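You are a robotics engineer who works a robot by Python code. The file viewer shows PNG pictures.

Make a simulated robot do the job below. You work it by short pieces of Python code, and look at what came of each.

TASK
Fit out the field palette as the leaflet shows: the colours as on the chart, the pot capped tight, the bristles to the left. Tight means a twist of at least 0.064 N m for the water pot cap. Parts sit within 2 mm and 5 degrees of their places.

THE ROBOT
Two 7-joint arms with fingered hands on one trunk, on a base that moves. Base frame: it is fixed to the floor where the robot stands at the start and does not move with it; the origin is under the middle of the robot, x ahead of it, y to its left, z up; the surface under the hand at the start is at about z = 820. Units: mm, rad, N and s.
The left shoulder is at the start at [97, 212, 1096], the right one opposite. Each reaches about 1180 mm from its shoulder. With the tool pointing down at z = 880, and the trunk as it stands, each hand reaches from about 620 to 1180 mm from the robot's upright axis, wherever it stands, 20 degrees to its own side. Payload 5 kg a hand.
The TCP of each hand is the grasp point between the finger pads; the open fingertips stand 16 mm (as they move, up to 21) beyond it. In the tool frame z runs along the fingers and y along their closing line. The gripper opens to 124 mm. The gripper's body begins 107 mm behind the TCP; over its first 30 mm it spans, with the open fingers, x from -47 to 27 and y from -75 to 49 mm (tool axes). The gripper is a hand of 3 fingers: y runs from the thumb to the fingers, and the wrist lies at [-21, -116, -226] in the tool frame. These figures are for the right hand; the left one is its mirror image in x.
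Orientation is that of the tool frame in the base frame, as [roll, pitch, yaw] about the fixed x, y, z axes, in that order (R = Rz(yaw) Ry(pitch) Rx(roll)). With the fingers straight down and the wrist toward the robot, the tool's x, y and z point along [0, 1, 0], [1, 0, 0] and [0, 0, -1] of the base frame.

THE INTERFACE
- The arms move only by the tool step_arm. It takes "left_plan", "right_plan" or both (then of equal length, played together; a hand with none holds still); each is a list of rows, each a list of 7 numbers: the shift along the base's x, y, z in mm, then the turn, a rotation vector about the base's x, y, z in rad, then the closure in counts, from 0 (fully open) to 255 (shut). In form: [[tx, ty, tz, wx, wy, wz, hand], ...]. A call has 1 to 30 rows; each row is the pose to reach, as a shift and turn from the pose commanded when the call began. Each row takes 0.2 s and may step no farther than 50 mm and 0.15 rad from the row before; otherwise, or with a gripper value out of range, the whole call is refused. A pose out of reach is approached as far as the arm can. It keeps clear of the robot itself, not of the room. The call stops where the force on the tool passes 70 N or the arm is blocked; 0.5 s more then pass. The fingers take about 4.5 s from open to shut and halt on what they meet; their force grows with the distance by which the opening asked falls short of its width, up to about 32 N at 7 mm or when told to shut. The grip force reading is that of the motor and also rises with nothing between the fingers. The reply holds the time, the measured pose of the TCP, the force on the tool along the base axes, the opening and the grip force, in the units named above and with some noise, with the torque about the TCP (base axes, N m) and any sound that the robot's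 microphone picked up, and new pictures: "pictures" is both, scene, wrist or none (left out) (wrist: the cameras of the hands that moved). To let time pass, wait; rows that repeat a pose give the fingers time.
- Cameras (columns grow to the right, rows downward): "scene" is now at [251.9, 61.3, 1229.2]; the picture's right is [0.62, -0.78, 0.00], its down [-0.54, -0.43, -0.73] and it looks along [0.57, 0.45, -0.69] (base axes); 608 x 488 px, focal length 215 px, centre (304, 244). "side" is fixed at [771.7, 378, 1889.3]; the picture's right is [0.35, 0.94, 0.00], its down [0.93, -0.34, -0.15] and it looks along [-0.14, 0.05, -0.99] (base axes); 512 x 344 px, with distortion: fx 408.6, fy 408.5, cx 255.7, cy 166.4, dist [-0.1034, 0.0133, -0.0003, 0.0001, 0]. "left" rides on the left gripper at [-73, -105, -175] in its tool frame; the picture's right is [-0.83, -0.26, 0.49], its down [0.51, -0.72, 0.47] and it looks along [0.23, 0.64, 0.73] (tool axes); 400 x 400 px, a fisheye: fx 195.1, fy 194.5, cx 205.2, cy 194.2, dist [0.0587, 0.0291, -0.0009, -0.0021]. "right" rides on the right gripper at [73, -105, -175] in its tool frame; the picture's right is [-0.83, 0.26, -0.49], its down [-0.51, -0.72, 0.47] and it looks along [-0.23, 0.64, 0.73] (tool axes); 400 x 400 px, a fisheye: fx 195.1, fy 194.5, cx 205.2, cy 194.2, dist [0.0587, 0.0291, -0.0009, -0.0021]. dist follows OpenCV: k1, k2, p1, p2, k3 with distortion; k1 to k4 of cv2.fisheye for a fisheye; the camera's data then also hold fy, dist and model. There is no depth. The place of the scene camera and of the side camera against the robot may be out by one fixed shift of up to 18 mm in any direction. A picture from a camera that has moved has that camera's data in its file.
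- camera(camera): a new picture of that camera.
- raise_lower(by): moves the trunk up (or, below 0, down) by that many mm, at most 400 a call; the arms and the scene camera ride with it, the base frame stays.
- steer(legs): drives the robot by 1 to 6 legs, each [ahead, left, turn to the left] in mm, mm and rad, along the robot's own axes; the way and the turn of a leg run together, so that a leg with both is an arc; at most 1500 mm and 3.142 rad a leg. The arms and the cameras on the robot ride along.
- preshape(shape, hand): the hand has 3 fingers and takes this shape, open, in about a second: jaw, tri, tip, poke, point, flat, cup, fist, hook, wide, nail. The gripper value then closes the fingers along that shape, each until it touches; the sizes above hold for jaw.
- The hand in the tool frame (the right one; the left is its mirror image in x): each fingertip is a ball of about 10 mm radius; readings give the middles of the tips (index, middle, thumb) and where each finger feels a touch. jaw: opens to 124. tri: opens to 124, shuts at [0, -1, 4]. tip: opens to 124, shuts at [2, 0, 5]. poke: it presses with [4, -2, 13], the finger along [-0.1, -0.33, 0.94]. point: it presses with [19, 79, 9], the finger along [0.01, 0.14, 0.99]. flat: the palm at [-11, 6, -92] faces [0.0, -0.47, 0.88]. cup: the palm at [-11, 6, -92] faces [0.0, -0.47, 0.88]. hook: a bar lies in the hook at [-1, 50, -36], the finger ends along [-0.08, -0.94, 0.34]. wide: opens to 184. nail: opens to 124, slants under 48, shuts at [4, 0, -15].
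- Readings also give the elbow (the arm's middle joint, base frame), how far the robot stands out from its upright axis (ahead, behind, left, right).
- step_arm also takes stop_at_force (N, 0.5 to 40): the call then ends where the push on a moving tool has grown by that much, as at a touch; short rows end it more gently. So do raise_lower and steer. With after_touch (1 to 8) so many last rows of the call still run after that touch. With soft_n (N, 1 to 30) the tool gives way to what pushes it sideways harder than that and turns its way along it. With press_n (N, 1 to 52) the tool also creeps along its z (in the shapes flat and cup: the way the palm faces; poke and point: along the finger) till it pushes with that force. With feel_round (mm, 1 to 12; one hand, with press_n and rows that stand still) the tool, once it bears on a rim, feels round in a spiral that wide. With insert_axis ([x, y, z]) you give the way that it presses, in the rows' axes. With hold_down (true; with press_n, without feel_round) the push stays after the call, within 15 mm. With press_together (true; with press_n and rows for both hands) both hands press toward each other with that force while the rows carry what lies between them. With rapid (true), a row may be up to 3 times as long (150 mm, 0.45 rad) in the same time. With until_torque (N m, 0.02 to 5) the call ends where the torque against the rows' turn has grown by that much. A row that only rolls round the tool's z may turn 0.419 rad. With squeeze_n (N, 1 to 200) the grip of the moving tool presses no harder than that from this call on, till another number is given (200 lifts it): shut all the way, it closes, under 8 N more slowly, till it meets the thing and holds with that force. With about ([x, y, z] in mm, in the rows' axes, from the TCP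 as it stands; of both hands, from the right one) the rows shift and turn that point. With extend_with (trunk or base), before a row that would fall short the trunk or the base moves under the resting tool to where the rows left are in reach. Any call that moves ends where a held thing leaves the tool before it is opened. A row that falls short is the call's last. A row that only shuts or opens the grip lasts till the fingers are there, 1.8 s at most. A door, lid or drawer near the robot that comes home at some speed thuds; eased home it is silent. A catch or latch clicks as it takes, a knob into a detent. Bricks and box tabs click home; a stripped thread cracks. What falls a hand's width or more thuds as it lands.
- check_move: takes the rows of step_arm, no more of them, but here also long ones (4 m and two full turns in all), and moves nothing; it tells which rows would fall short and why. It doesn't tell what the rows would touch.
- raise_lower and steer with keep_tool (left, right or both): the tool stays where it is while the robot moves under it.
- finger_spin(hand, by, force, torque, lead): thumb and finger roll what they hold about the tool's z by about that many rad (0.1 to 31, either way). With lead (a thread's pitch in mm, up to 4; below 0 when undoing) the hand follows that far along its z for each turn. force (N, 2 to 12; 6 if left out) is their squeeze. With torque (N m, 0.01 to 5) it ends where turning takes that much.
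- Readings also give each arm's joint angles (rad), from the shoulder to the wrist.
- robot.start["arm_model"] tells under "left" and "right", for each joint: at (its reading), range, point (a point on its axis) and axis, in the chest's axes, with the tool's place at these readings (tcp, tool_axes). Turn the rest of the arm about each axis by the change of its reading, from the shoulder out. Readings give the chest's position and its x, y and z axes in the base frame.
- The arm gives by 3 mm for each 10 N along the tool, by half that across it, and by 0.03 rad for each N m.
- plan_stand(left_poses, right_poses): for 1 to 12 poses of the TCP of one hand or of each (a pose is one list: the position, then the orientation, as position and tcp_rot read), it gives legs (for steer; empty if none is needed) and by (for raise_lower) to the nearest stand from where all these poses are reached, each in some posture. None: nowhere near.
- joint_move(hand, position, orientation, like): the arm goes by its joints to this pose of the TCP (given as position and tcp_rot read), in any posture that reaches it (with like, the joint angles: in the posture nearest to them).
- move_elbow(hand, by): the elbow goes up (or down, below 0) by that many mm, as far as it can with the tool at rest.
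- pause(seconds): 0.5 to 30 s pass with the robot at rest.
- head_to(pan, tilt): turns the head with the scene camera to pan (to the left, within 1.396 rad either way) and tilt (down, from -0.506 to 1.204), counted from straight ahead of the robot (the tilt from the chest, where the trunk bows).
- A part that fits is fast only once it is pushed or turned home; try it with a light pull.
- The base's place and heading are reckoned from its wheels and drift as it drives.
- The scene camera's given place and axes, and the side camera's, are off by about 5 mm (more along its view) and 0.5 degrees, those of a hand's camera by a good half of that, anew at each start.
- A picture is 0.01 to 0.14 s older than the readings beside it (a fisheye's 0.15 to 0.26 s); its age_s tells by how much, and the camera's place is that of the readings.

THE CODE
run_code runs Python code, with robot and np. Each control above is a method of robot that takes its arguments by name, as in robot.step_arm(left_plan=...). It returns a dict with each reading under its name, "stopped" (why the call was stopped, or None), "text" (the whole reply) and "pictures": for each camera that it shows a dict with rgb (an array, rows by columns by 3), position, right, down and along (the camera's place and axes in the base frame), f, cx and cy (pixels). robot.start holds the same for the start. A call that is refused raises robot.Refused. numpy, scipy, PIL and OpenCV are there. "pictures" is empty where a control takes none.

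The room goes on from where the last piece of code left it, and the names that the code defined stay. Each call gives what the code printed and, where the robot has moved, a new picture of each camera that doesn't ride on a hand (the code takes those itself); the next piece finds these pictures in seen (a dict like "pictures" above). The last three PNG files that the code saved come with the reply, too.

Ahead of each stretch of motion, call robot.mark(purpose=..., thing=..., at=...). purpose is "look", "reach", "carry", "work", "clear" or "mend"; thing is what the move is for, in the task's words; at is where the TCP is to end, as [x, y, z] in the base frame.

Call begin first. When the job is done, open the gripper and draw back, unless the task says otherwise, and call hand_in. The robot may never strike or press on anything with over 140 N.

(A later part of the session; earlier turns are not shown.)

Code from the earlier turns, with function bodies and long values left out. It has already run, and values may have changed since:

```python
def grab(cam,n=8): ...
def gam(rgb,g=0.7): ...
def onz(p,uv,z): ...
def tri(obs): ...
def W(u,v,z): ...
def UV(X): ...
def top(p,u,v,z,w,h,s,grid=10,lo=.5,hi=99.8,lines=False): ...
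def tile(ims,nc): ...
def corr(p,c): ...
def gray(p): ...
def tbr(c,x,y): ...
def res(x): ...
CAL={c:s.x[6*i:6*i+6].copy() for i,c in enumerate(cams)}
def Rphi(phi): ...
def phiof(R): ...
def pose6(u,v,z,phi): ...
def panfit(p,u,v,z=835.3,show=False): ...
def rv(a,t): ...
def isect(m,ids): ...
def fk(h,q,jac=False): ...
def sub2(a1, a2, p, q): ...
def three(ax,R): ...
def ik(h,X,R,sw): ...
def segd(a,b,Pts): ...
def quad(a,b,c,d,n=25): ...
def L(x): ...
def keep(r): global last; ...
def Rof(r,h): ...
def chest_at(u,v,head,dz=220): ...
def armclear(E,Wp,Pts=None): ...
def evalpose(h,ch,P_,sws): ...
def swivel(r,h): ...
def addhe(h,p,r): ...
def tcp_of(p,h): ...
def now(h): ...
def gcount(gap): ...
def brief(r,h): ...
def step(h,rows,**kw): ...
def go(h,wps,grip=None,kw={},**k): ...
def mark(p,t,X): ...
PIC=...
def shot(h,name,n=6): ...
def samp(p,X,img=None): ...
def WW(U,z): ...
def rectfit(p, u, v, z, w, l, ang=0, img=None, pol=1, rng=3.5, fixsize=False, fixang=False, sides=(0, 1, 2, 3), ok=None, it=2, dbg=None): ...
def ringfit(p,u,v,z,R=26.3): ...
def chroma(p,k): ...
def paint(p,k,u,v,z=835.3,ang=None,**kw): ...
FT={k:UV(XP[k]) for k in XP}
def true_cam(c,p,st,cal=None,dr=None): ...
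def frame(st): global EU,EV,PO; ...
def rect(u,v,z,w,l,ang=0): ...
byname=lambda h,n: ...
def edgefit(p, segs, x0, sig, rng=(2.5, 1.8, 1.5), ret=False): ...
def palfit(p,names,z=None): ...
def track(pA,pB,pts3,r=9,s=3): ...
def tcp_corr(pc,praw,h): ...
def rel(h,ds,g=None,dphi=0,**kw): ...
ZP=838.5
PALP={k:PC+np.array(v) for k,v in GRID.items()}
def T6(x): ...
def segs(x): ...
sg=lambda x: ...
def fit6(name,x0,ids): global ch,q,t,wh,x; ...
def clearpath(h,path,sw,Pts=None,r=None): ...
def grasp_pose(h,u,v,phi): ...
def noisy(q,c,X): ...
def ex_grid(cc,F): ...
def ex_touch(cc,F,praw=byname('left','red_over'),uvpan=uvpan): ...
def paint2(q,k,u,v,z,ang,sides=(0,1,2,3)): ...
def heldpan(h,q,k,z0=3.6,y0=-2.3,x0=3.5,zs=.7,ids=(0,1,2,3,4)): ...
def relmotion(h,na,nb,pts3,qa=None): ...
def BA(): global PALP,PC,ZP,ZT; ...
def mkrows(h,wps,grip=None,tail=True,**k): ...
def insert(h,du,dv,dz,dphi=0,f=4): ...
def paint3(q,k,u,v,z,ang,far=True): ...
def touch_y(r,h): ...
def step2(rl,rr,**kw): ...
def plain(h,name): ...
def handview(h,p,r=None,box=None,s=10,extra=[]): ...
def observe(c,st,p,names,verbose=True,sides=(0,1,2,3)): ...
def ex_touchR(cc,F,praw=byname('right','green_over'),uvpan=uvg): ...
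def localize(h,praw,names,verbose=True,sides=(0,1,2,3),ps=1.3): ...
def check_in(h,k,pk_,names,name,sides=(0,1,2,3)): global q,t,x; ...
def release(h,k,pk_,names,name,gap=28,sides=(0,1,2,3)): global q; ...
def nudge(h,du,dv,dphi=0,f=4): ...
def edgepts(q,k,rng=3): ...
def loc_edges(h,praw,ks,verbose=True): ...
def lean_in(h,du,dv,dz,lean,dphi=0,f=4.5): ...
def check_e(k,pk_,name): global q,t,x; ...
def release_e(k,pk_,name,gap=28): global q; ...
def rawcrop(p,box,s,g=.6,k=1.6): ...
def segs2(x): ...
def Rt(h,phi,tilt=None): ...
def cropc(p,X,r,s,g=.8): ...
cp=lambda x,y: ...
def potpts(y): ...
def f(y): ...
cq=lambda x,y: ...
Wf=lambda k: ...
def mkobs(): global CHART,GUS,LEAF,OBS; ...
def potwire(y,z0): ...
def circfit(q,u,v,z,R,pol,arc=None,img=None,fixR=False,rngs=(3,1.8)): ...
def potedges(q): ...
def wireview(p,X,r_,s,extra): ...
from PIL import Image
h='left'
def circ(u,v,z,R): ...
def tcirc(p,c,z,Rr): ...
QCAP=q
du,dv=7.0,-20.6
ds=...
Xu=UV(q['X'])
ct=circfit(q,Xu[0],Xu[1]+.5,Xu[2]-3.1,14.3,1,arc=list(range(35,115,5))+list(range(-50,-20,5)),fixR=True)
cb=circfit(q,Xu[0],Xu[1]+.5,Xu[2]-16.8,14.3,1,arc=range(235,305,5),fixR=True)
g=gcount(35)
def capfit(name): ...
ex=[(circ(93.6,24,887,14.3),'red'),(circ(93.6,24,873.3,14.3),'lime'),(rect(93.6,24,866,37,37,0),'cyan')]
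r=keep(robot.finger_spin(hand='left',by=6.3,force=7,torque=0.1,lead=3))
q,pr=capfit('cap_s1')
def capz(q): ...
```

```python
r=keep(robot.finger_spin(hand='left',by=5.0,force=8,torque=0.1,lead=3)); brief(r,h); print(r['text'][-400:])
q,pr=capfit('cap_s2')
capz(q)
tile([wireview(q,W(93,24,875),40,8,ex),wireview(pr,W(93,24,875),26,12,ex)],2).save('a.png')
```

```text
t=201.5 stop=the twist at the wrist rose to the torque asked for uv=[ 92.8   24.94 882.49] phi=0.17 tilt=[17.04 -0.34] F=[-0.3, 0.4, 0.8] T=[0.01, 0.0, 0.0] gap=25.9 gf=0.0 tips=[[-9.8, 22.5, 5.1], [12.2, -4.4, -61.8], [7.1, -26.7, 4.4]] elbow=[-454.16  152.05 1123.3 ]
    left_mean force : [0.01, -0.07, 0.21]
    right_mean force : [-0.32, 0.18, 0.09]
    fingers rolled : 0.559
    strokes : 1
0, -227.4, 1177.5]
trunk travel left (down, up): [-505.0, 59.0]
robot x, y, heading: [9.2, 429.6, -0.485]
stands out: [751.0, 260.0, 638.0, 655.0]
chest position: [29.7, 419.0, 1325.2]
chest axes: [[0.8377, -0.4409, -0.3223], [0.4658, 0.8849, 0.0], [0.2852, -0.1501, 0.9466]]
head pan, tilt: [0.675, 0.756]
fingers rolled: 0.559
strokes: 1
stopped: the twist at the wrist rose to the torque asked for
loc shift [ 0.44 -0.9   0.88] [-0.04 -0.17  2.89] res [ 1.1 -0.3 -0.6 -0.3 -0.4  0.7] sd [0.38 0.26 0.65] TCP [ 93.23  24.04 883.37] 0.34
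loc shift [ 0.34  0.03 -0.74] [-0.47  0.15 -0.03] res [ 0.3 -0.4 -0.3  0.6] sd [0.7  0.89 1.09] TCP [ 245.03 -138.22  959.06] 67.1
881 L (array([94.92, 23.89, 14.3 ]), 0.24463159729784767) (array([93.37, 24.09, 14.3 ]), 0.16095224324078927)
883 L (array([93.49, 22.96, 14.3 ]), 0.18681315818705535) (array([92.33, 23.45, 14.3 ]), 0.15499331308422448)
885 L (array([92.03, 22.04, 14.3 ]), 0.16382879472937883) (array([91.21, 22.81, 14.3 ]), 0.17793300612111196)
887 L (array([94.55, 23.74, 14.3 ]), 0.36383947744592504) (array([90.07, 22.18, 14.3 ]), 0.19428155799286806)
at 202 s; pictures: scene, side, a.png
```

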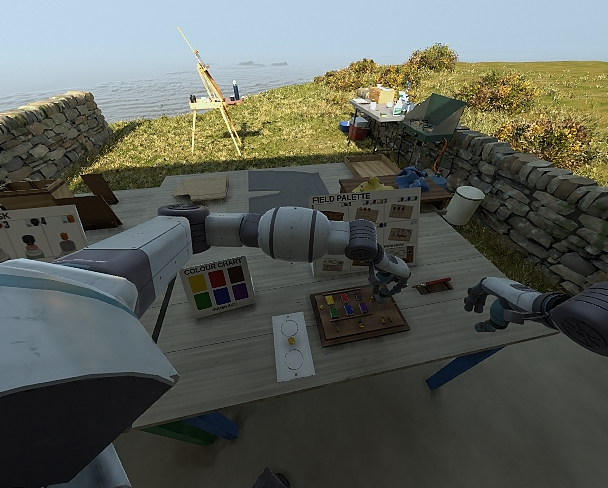

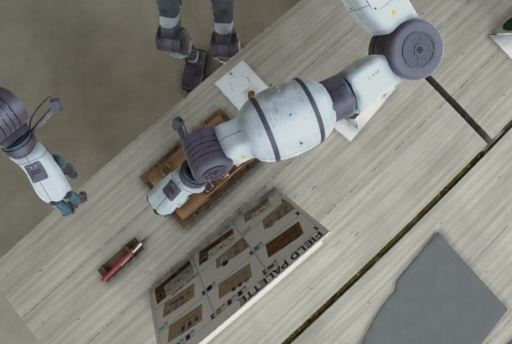

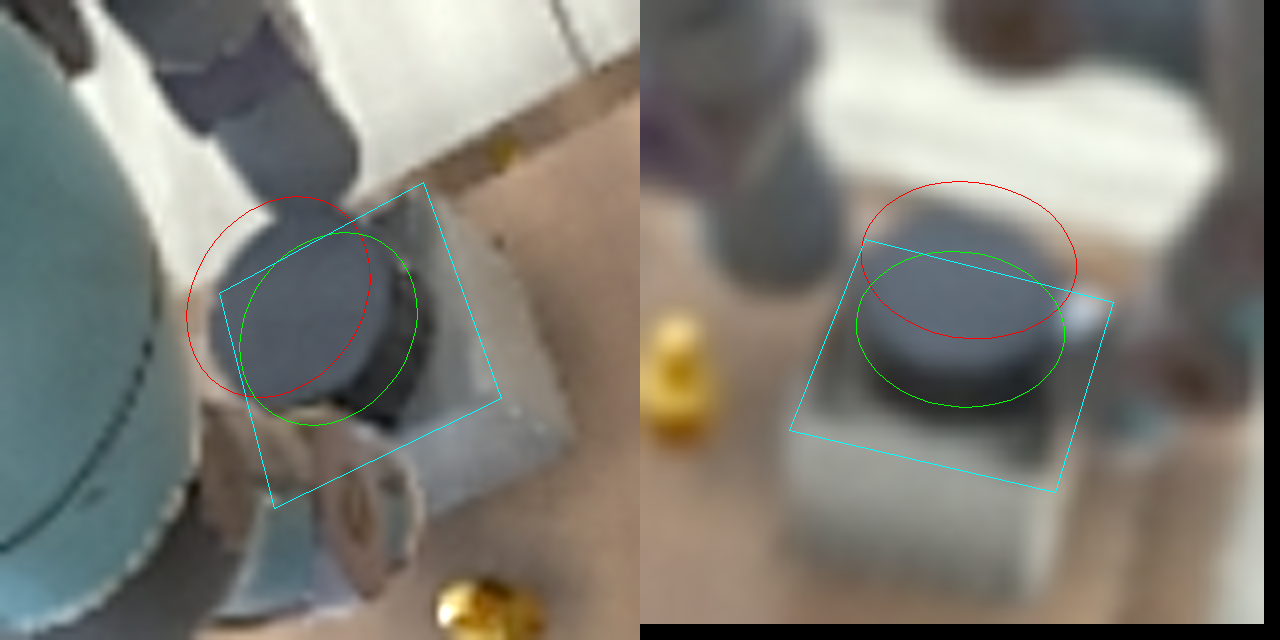

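```python
r=keep(robot.finger_spin(hand='left',by=1.5,force=9,torque=0.12,lead=3)); brief(r,h); print(r['text'][-200:])
q,pr=capfit('cap_s3')
capz(q)
tile([wireview(q,W(93,24,875),40,8,ex),wireview(pr,W(93,24,875),26,12,ex)],2).save('a.png')
```

```text
t=208.5 stop=None uv=[ 93.05  23.83 883.03] phi=0.11 tilt=[17.25 -0.14] F=[-0.2, -0.1, 0.2] T=[-0.02, -0.01, 0.04] gap=24.2 gf=0.0 tips=[[-9.7, 24.3, 4.7], [12.7, -3.9, -60.8], [9.1, -23.6, 3.9]] elbow=[-454.46  151.31 1124.4 ]
    left_mean force : [-0.06, 0.39, -0.02]
    right_mean force : [-0.04, 0.01, 0.05]
    fingers rolled : 1.466
    strokes : 2
 655.0]
chest position: [29.7, 419.1, 1325.2]
chest axes: [[0.8377, -0.4409, -0.3223], [0.4658, 0.8849, 0.0], [0.2852, -0.1501, 0.9466]]
head pan, tilt: [0.675, 0.757]
fingers rolled: 1.466
strokes: 2
loc shift [0.2  0.25 0.98] [ 0.04 -0.17  2.02] res [ 0.8 -0.3 -0.8 -0.5 -0.2  1.2] sd [0.37 0.27 0.63] TCP [ 93.14  24.06 884.13] 0.23
loc shift [ 0.36 -0.08 -0.79] [-0.49  0.14  0.03] res [ 0.3 -0.3 -0.3  0.5] sd [0.7  0.9  1.11] TCP [ 244.93 -138.36  959.12] 67.11
881 L (array([94.39, 23.65, 14.3 ]), 0.417691923559782) (array([95.3 , 23.71, 14.3 ]), 0.511545211518813)
883 L (array([93.08, 22.99, 14.3 ]), 0.36320012880517716) (array([97.2 , 24.93, 14.3 ]), 0.1956086226357403)
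885 L (array([93.47, 24.76, 14.3 ]), 0.524148702878513) (array([96.09, 24.33, 14.3 ]), 0.13962048466553334)
887 L (array([92.62, 25.01, 14.3 ]), 0.6454700447840089) (array([95.27, 26.61, 14.3 ]), 0.16176388491253046)
at 209 s; pictures: scene, side, a.png
```

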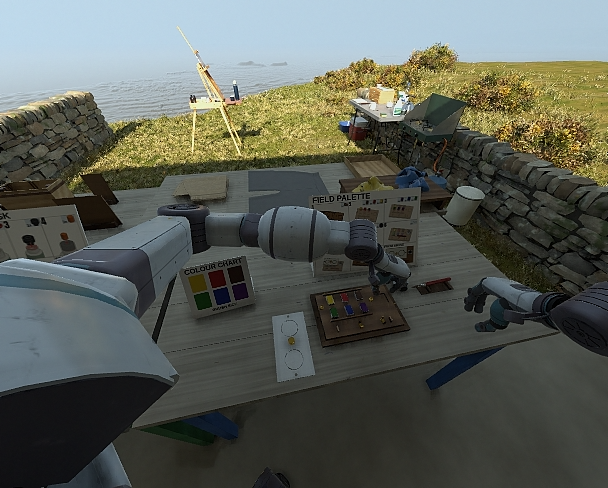

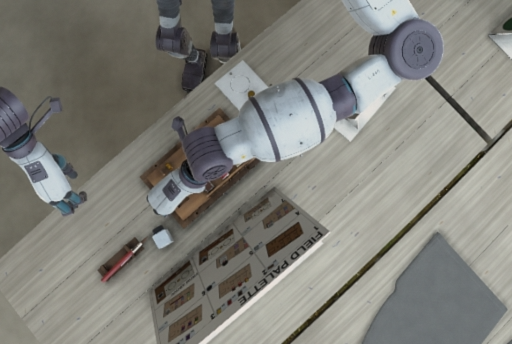

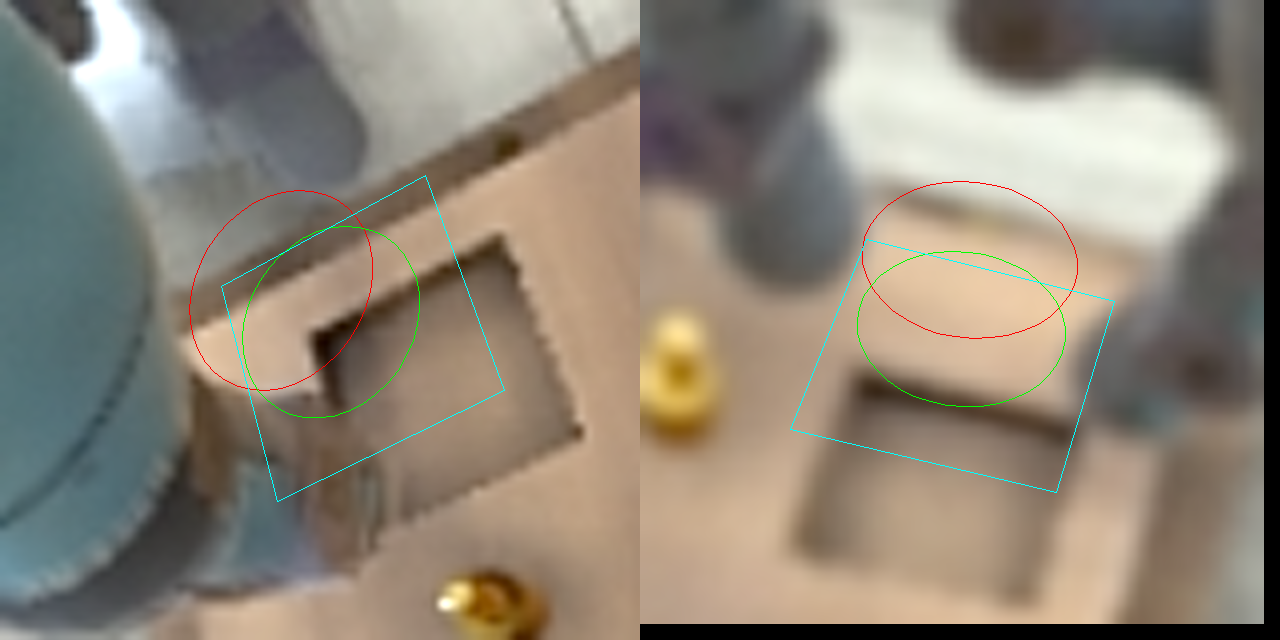

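```python
PS2=grab('side',10); PSC2=grab('scene',10)
frame(None); ps=true_cam('side',PS2,2); gray(ps)
Xp=onz(ps,np.array([162.,238.]),860); print(UV(Xp)); uu=UV(Xp)
A=top(ps,uu[0],uu[1],860,120,120,5); frame(2)
psc=corr(PSC2,CAL['scene']); gray(psc)
B=cropc(psc,W(uu[0],uu[1],845),25,12); C=cropc(pr,W(uu[0],uu[1],845),30,10); D=cropc(q,W(uu[0],uu[1],845),50,6)
tile([A,B,C,D],2).save('a.png')
tile([Image.fromarray(gam(pr['rgb'])).resize((700,700),Image.LANCZOS),Image.fromarray(gam(q['rgb'])).resize((700,700),Image.LANCZOS)],2).save('b.png')
print(r['text'])
```

```text
[189.87  77.26 860.  ]
origin 375 254 scale 12
origin 116 117 scale 10
origin 123 157 scale 6
clock: 208.5
left_position: [635.4, 208.1, 884.1]
left_tcp_rot: [3.123, 0.0, 0.384]
left_wrist_force: [-0.2, -0.1, 0.2]
left_mean force: [-0.06, 0.39, -0.02]
left_torque: [-0.02, -0.01, 0.04]
left_finger_gap: 24.2
left_gripper_force: 0.0
left_shape: tip
left_fingertips: [[-9.7, 24.3, 4.7], [12.7, -3.9, -60.8], [9.1, -23.6, 3.9]]
left_joint angles: [1.262, 0.853, -1.239, 1.944, 0.892, -0.939, 0.401]
left_elbow: [550.1, 764.2, 1124.4]
right_position: [540.2, 6.4, 960.5]
right_tcp_rot: [3.129, 0.004, 1.552]
right_wrist_force: [0.3, -0.2, -0.4]
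right_mean force: [-0.04, 0.01, 0.05]
right_torque: [-0.02, 0.01, -0.03]
right_finger_gap: 31.6
right_gripper_force: 0.0
right_shape: jaw
right_fingertips: [[8.0, 26.0, 5.4], [-16.6, 25.6, 5.1], [-0.9, -27.3, 4.5]]
right_joint angles: [1.407, 0.913, -1.274, 2.035, 0.852, -1.08, 0.7]
right_elbow: [33.0, -227.4, 1177.5]
trunk travel left (down, up): [-505.0, 59.0]
robot x, y, heading: [9.2, 429.6, -0.485]
stands out: [751.0, 260.0, 638.0, 655.0]
chest position: [29.7, 419.1, 1325.2]
chest axes: [[0.8377, -0.4409, -0.3223], [0.4658, 0.8849, 0.0], [0.2852, -0.1501, 0.9466]]
head pan, tilt: [0.675, 0.757]
fingers rolled: 1.466
strokes: 2
at 209 s; pictures: a.png, b.png
```

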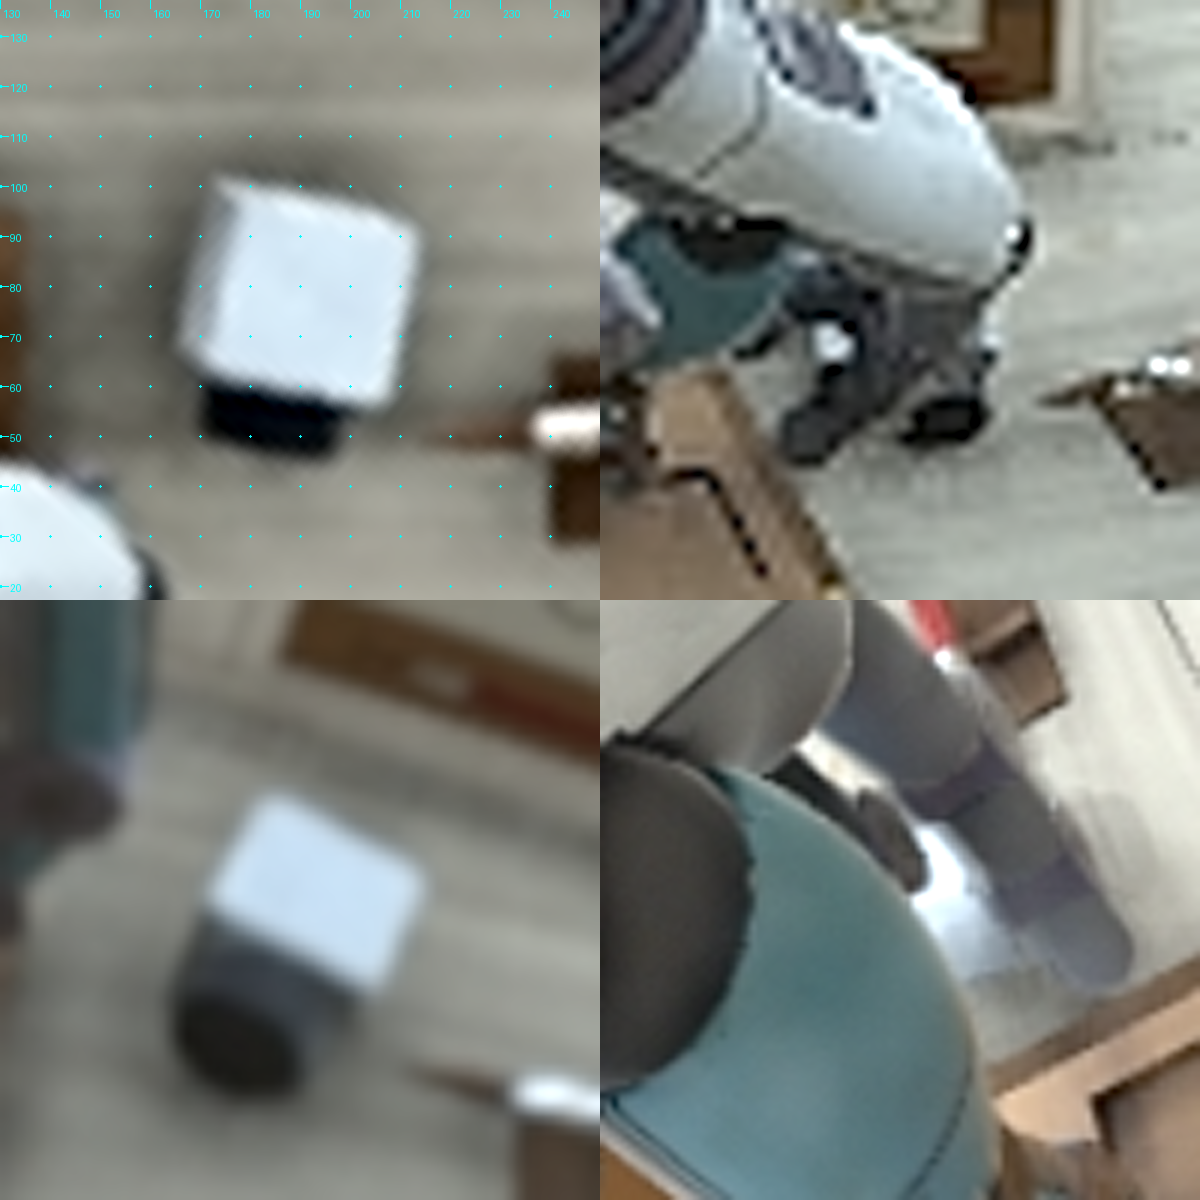

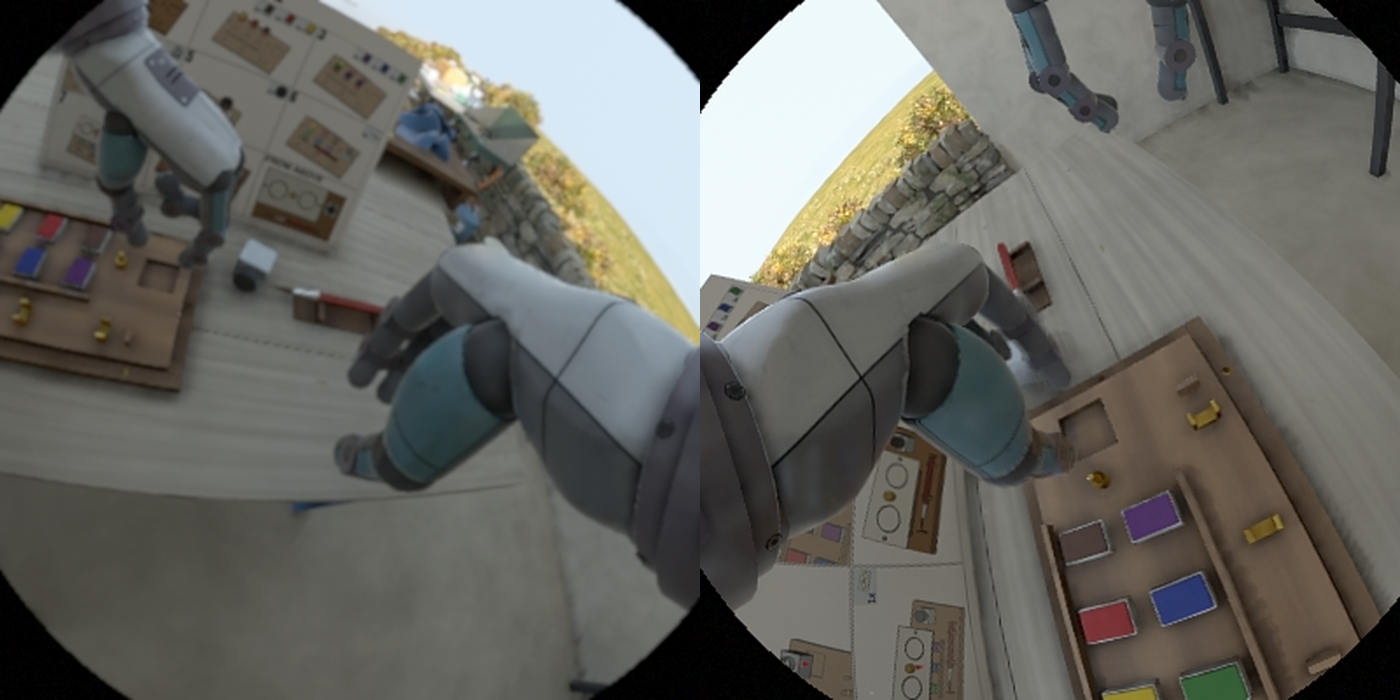

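```python
print(PALP)
shot(h,'pk_empty',8); qe=localize(h,byname(h,'pk_empty'),['sgreen','sblue','sred','ppot'])
print(rectfit(qe,*PALP['ppot'],ZP,38.2,38.2))
frame(None); A=top(ps,191,72,856.3,70,70,9,grid=5); frame(2)
tile([A,top(pr,191,72,856.3,70,70,9,grid=5),top(qe,93,24,ZP,70,70,9,grid=5)],3).save('a.png')
```

```text
{'p00': array([-81.2 ,  46.94]), 'p01': array([-31.21,  46.94]), 'p02': array([18.77, 46.93]), 'p10': array([-81.27,   0.96]), 'p11': array([-31.23,   0.93]), 'p12': array([18.79,  0.91]), 'ppot': array([93.65, 24.01])}
loc shift [0.1  0.88 0.42] [ 0.32 -0.13  4.92] res [ 0.9  0.2 -0.2 -1.1 -0.5  0.1 -0.2  0.5] sd [0.17 0.13 0.26] TCP [ 93.03  24.68 883.57] 0.4
(array([93.66, 23.75,  1.03, 38.36, 37.69]), 0.22383243833166588)
at 209 s; pictures: a.png
```

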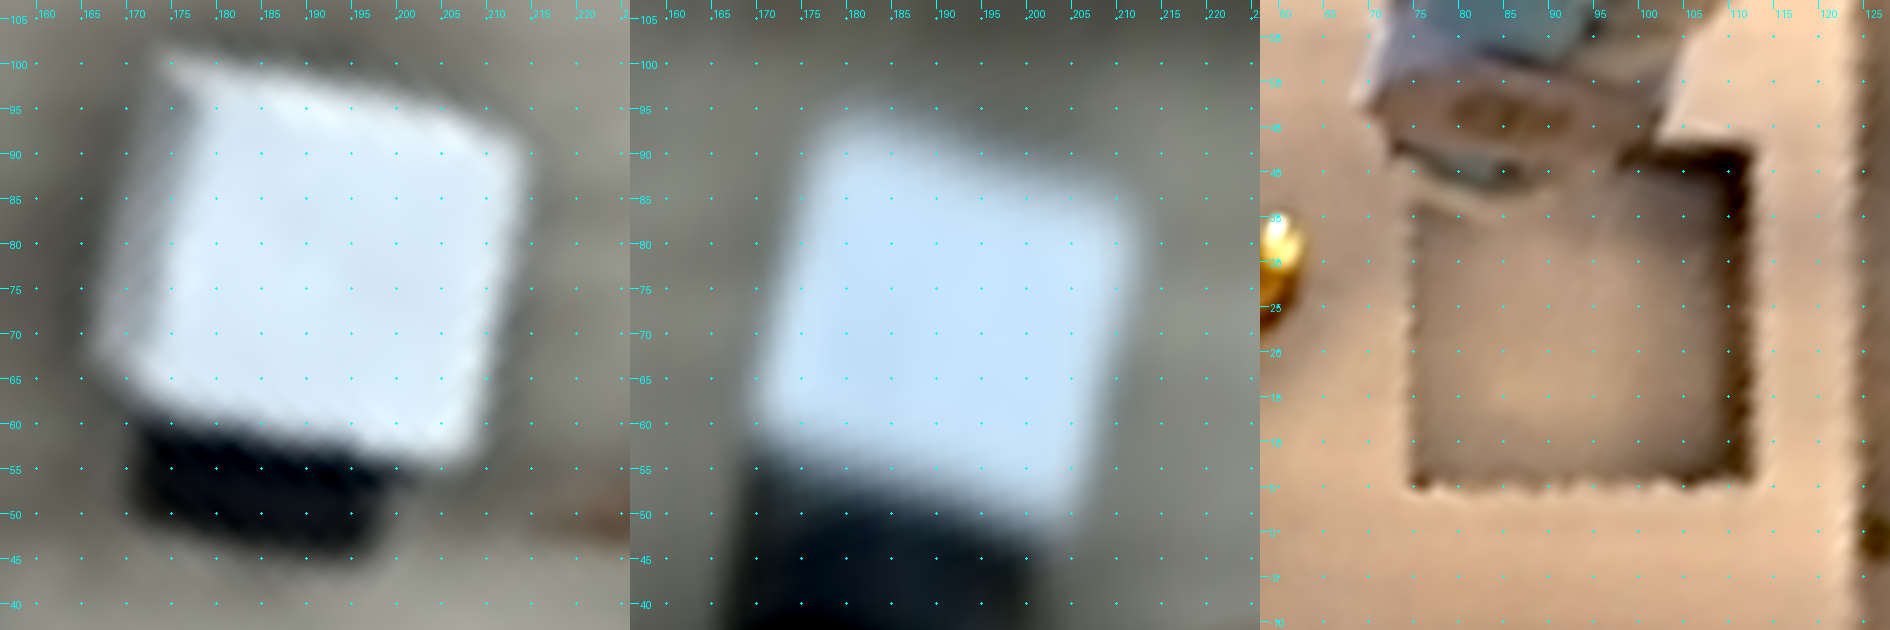

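```python
qrel=localize('left',byname('left','pot_rel'),['sgreen','sblue','ringF'])
frame(None); A=top(ps,300,50,841,200,70,6); frame(2)
tile([A,top(pr,300,50,841,200,70,6),top(qrel,300,50,841,200,70,6),top(QCAP,300,50,841,200,70,6)],1).save('a.png')
tile([cropc(qrel,W(65,-55,846),28,12),cropc(qrel,W(-14,-55,846),28,12),cropc(qe,W(65,-55,846),28,12),cropc(qe,W(-14,-55,846),28,12)],2).save('b.png')
tile([cropc(qrel,W(300,50,841),45,9),cropc(QCAP,W(290,50,841),30,13)],2).save('c.png')
print([n for n,_ in PIC['left']]); print([n for n,_ in PIC['right']]); print(FT)
```

```text
loc shift [ 1.22 -0.42 -0.58] [-0.51 -0.13  0.79] res [ 0.   0.3 -0.1 -0.5  0.3  0.3] sd [0.31 0.69 0.97] TCP [ 60.82  26.06 941.84] 78.23
origin 240 273 scale 12
origin 192 304 scale 12
origin 259 205 scale 12
origin 295 274 scale 12
origin 293 104 scale 9
origin 163 133 scale 13
['s0', 's1', 's2', 'red_pre', 'red_low', 'red_low2', 'red_grip', 'red_over', 'red_rim', 'red_in', 'red_in2', 'red_rel', 'red_re', 'red_re2', 'red_re3', 'red_rel2', 'brown_pre', 'brown_low', 'brown_grip', 'brown_over', 'brown_in', 'brown_in2', 'brown_in3', 'brown_rel', 'pal2', 'yel_pre', 'yel_low', 'yel_grip', 'yel_over', 'yel_in', 'yel_in2', 'yel_rel', 'blue_pre', 'blue_low', 'blue_grip', 'blue_wait', 'blue_over', 'blue_in', 'blue_in2', 'blue_in3', 'blue_in4', 'blue_in5', 'blue_rel', 'pur_pre', 'pur_low', 'pur_grip', 'pur_over', 'pur_in', 'pur_rel', 'pal6', 'B0', 'pot_pre', 'pot_grip', 'pot_over', 'pot_in', 'pot_in2', 'pot_in3', 'pot_rel', 'cap_hover', 'cap_down', 'cap_grip', 'cap_lift', 'cap_over', 'cap_set', 'cap_free', 'cap_s1', 'cap_s2', 'cap_s3', 'pk_empty']
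['s0', 's1', 's2', 'green_pre', 'green_low', 'green_grip', 'green_over', 'green_in', 'green_in2', 'green_in3', 'green_rel', 'B0', 'pot_over', 'pot_in', 'pot_in2', 'pot_in3', 'pot_rel', 'cap_setR', 'cap_freeR', 'cap_s1R', 'cap_s2R', 'cap_s3R']
{'p00': array([-81.2 ,  46.94, 838.5 ]), 'p01': array([-31.21,  46.94, 838.47]), 'p02': array([ 18.77,  46.93, 838.48]), 'p11': array([-31.23,   0.93, 838.5 ]), 'p12': array([ 18.79,   0.91, 838.5 ]), 'ppot': array([ 93.65,  24.01, 838.61]), 'holeF': array([-226.67,   26.87,  823.47]), 'holeN': array([-227.61, -143.52,  823.93]), 'ringF': array([-226.9 ,  -12.96,  823.25]), 'ringN': array([-227.54, -104.69,  823.09]), 'knob': array([-227.11,  -57.99,  841.53]), 'ferr': array([274.47,  49.23, 841.92]), 'LTL': array([-102.77,  313.62, 1083.35]), 'LTR': array([ 312.  ,  296.97, 1087.33]), 'LBL': array([-106.38,  165.42,  827.75]), 'LBR': array([306.75, 149.09, 823.7 ]), 'CTL': array([-531.37,  158.17,  973.45]), 'CTR': array([-337.54,  182.47,  971.06]), 'CBR': array([-327.75,  101.04,  824.14]), 'CBL': array([-526.3,   75. ,  817.8]), 'Cback': array([-340.03,  210.18,  825.05]), 'red': array([-397.8 ,  -61.21,  835.03]), 'brown': array([-205.87,   97.55,  834.96]), 'yellow': array([-171.63,  303.42,  835.03]), 'purple': array([-251.21,  343.46,  835.07]), 'blue': array([-372.18,  313.09,  835.06]), 'green': array([ 272.03, -120.18,  835.01]), 'pottop': array([-215.06,  419.72,  864.33]), 'p10': array([-81.27,   0.96, 838.49]), 'red2': array([-326.26,  -65.21,  835.02]), 'sred': array([-31.26,  47.18, 847.26]), 'sbrown': array([ 19.14,  46.  , 847.86]), 'syellow': array([-81.38,  47.21, 847.28]), 'sgreen': array([-81.45,   1.  , 847.26]), 'sblue': array([-31.19,   0.63, 847.22]), 'spurple': array([ 19.06,  -0.02, 847.86])}
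at 209 s; pictures: a.png, b.png, c.png
```

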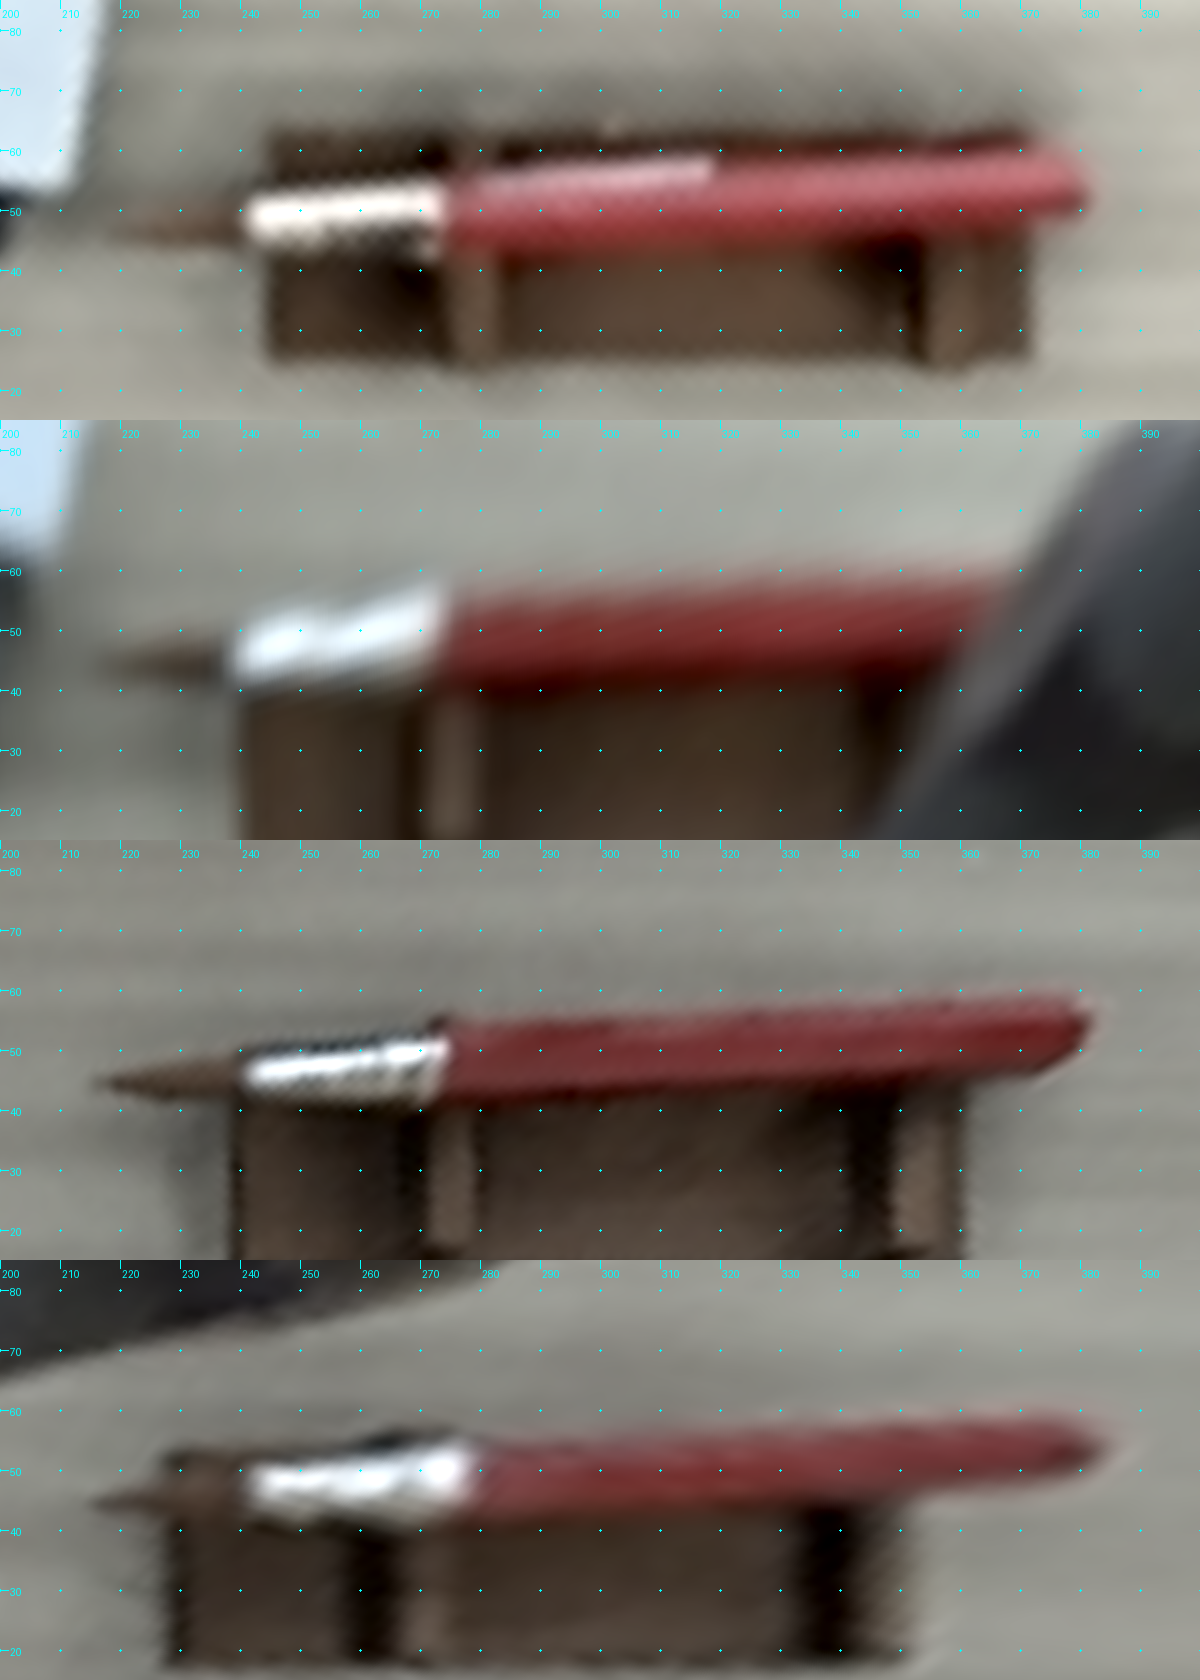

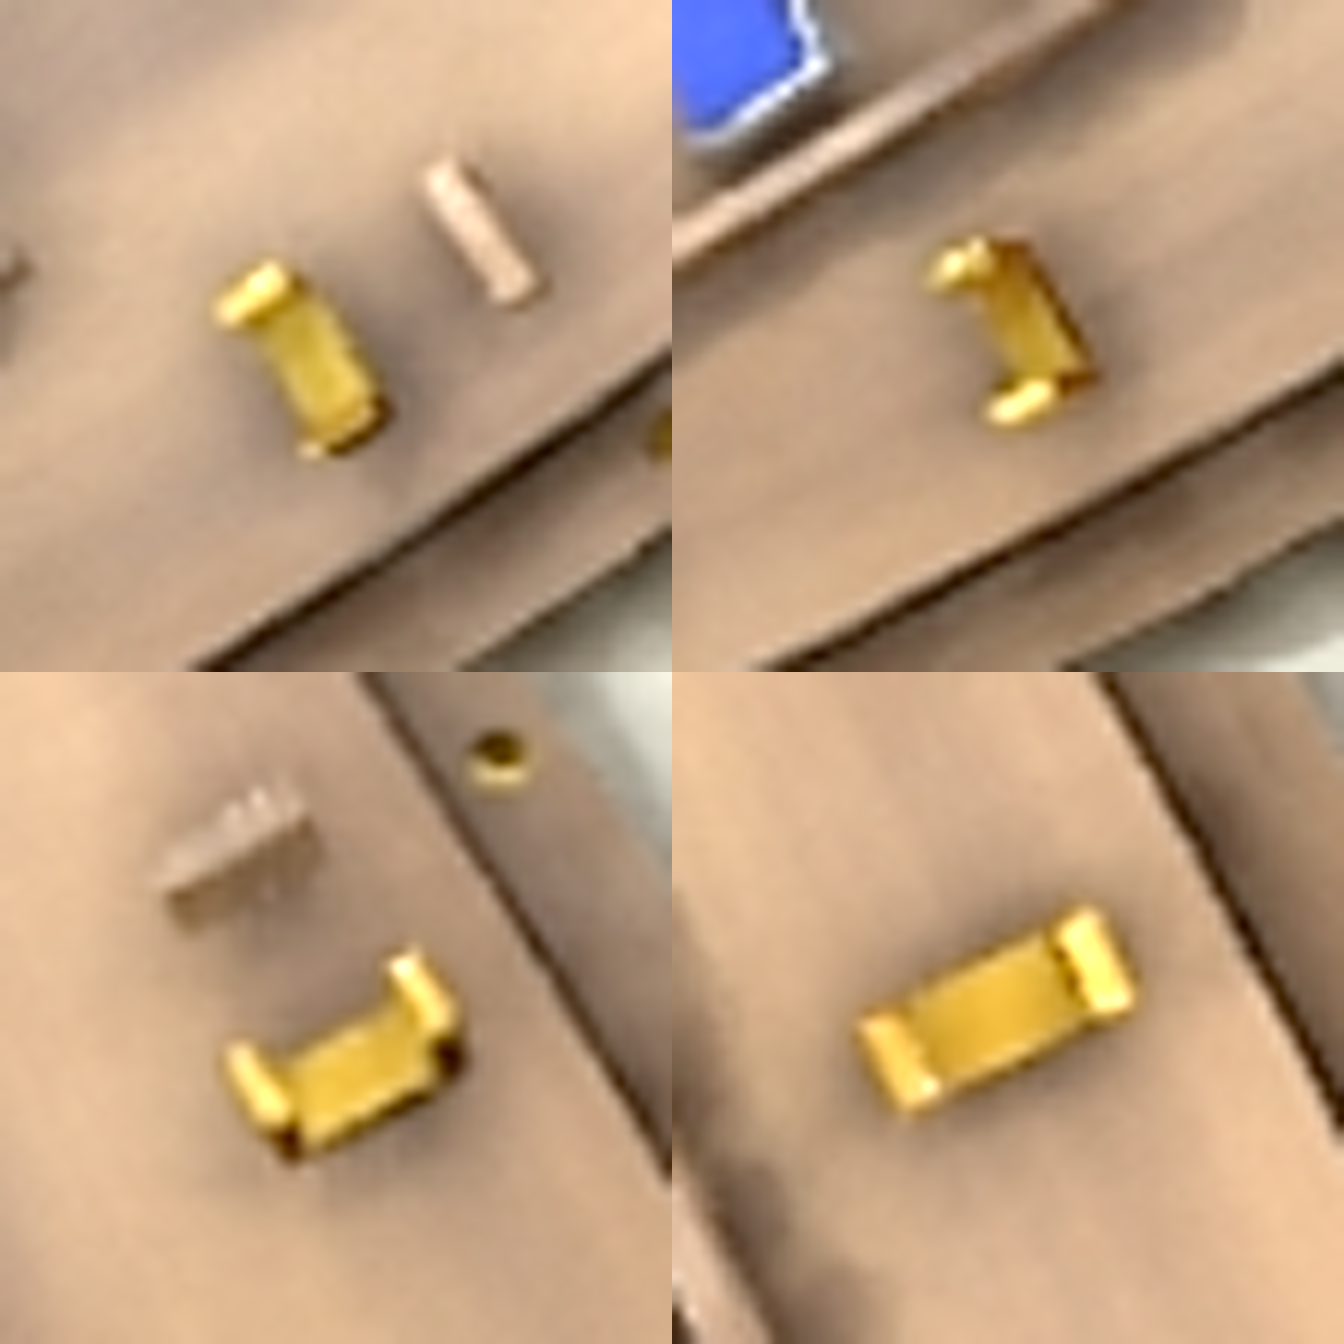

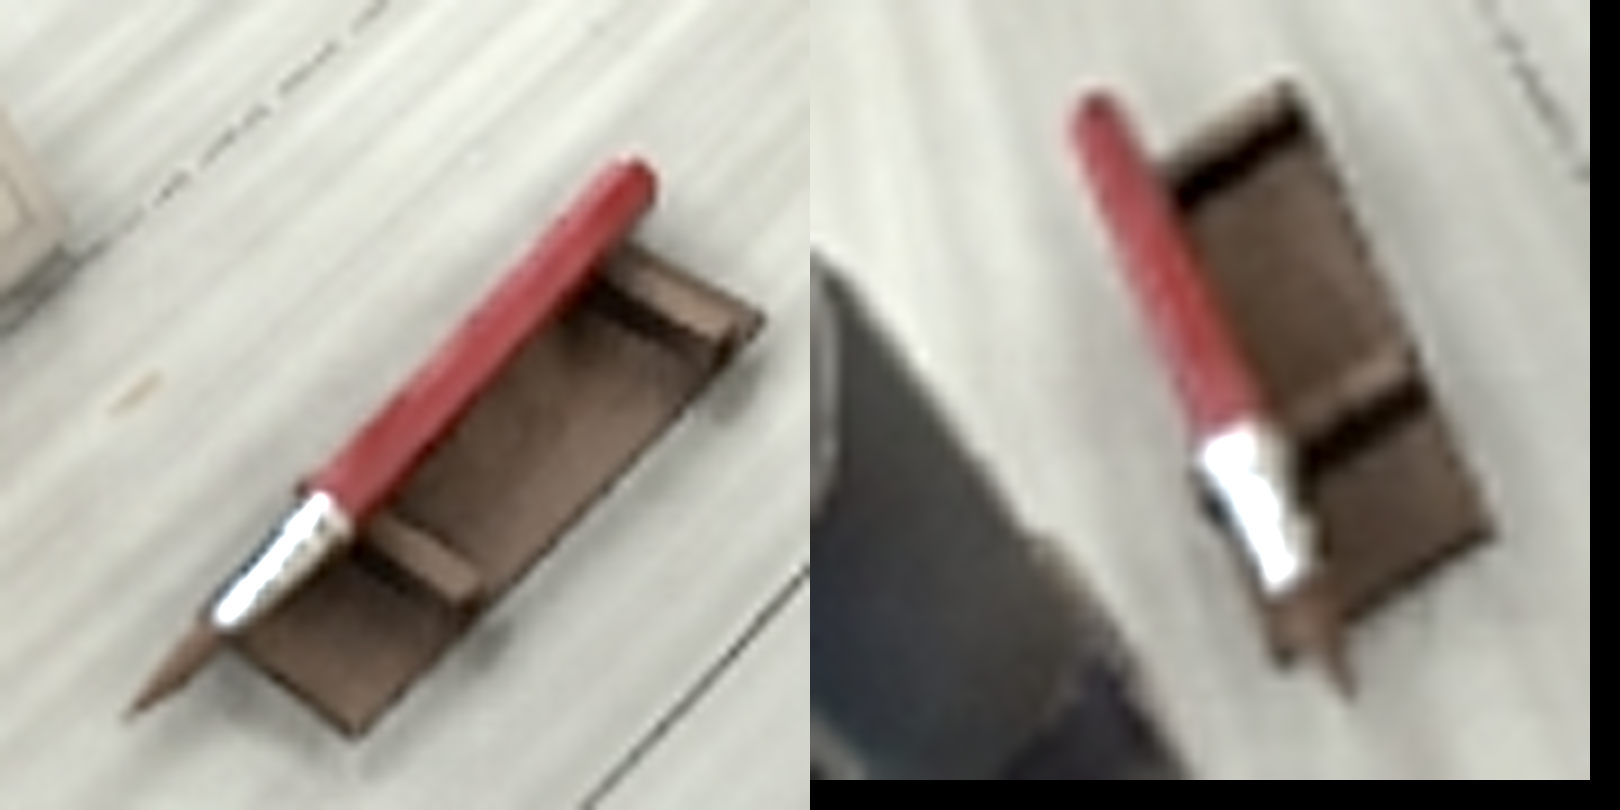

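```python
def px(o,s,x,y,off=(0,0)): return np.array([o[0]+(x-off[0])/s-.5,o[1]+(y-off[1])/s-.5])
def T2(a,b,n): X,e=tri([(qrel,a),(qe,b)]); print(n,UV(X),e)
T2(px((240,273),12,252,295),px((259,205),12,258,1083,(0,672)),'clipR far top')
T2(px((240,273),12,342,432),px((259,205),12,424,992,(0,672)),'clipR near top')
T2(px((240,273),12,320,372),px((259,205),12,358,1078,(0,672)),'clipR floor')
T2(px((240,273),12,479,231),px((259,205),12,232,840,(0,672)),'stopR top')
T2(px((192,304),12,958,264,(672,0)),px((295,274),12,897,1062,(672,672)),'clipL far top')
T2(px((192,304),12,1022,402,(672,0)),px((295,274),12,1097,960,(672,672)),'clipL near top')
ims=[]
for z in (838.5,842,848,852):
    ims.append(top(qrel,0,-55,z,200,34,7,grid=5)); ims.append(top(QCAP,0,-55,z,200,34,7,grid=5))
tile(ims,1).save('a.png')
tile([cropc(pr,W(65,-55,846),18,18),cropc(psc,W(30,-55,846),25,13)],2).save('b.png')
```

```text
clipR far top [ 60.66 -46.18 853.08] [array([-0. , -0.1]), array([ 0.2, -0. ])]
clipR near top [ 60.71 -63.09 852.68] [array([-0.1, -0.5]), array([ 0.6, -0.1])]
clipR floor [ 60.3  -54.9  841.99] [array([-0.2, -0.6]), array([ 0.8, -0.2])]
stopR top [ 83.89 -54.47 850.52] [array([-0., -0.]), array([ 0., -0.])]
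clipL far top [-13.33 -45.67 852.  ] [array([0. , 0.1]), array([-0.2,  0. ])]
clipL near top [-13.18 -62.62 853.33] [array([-0. , -0.1]), array([ 0.2, -0. ])]
origin 43 171 scale 18
origin 349 296 scale 13
at 209 s; pictures: a.png, b.png
```

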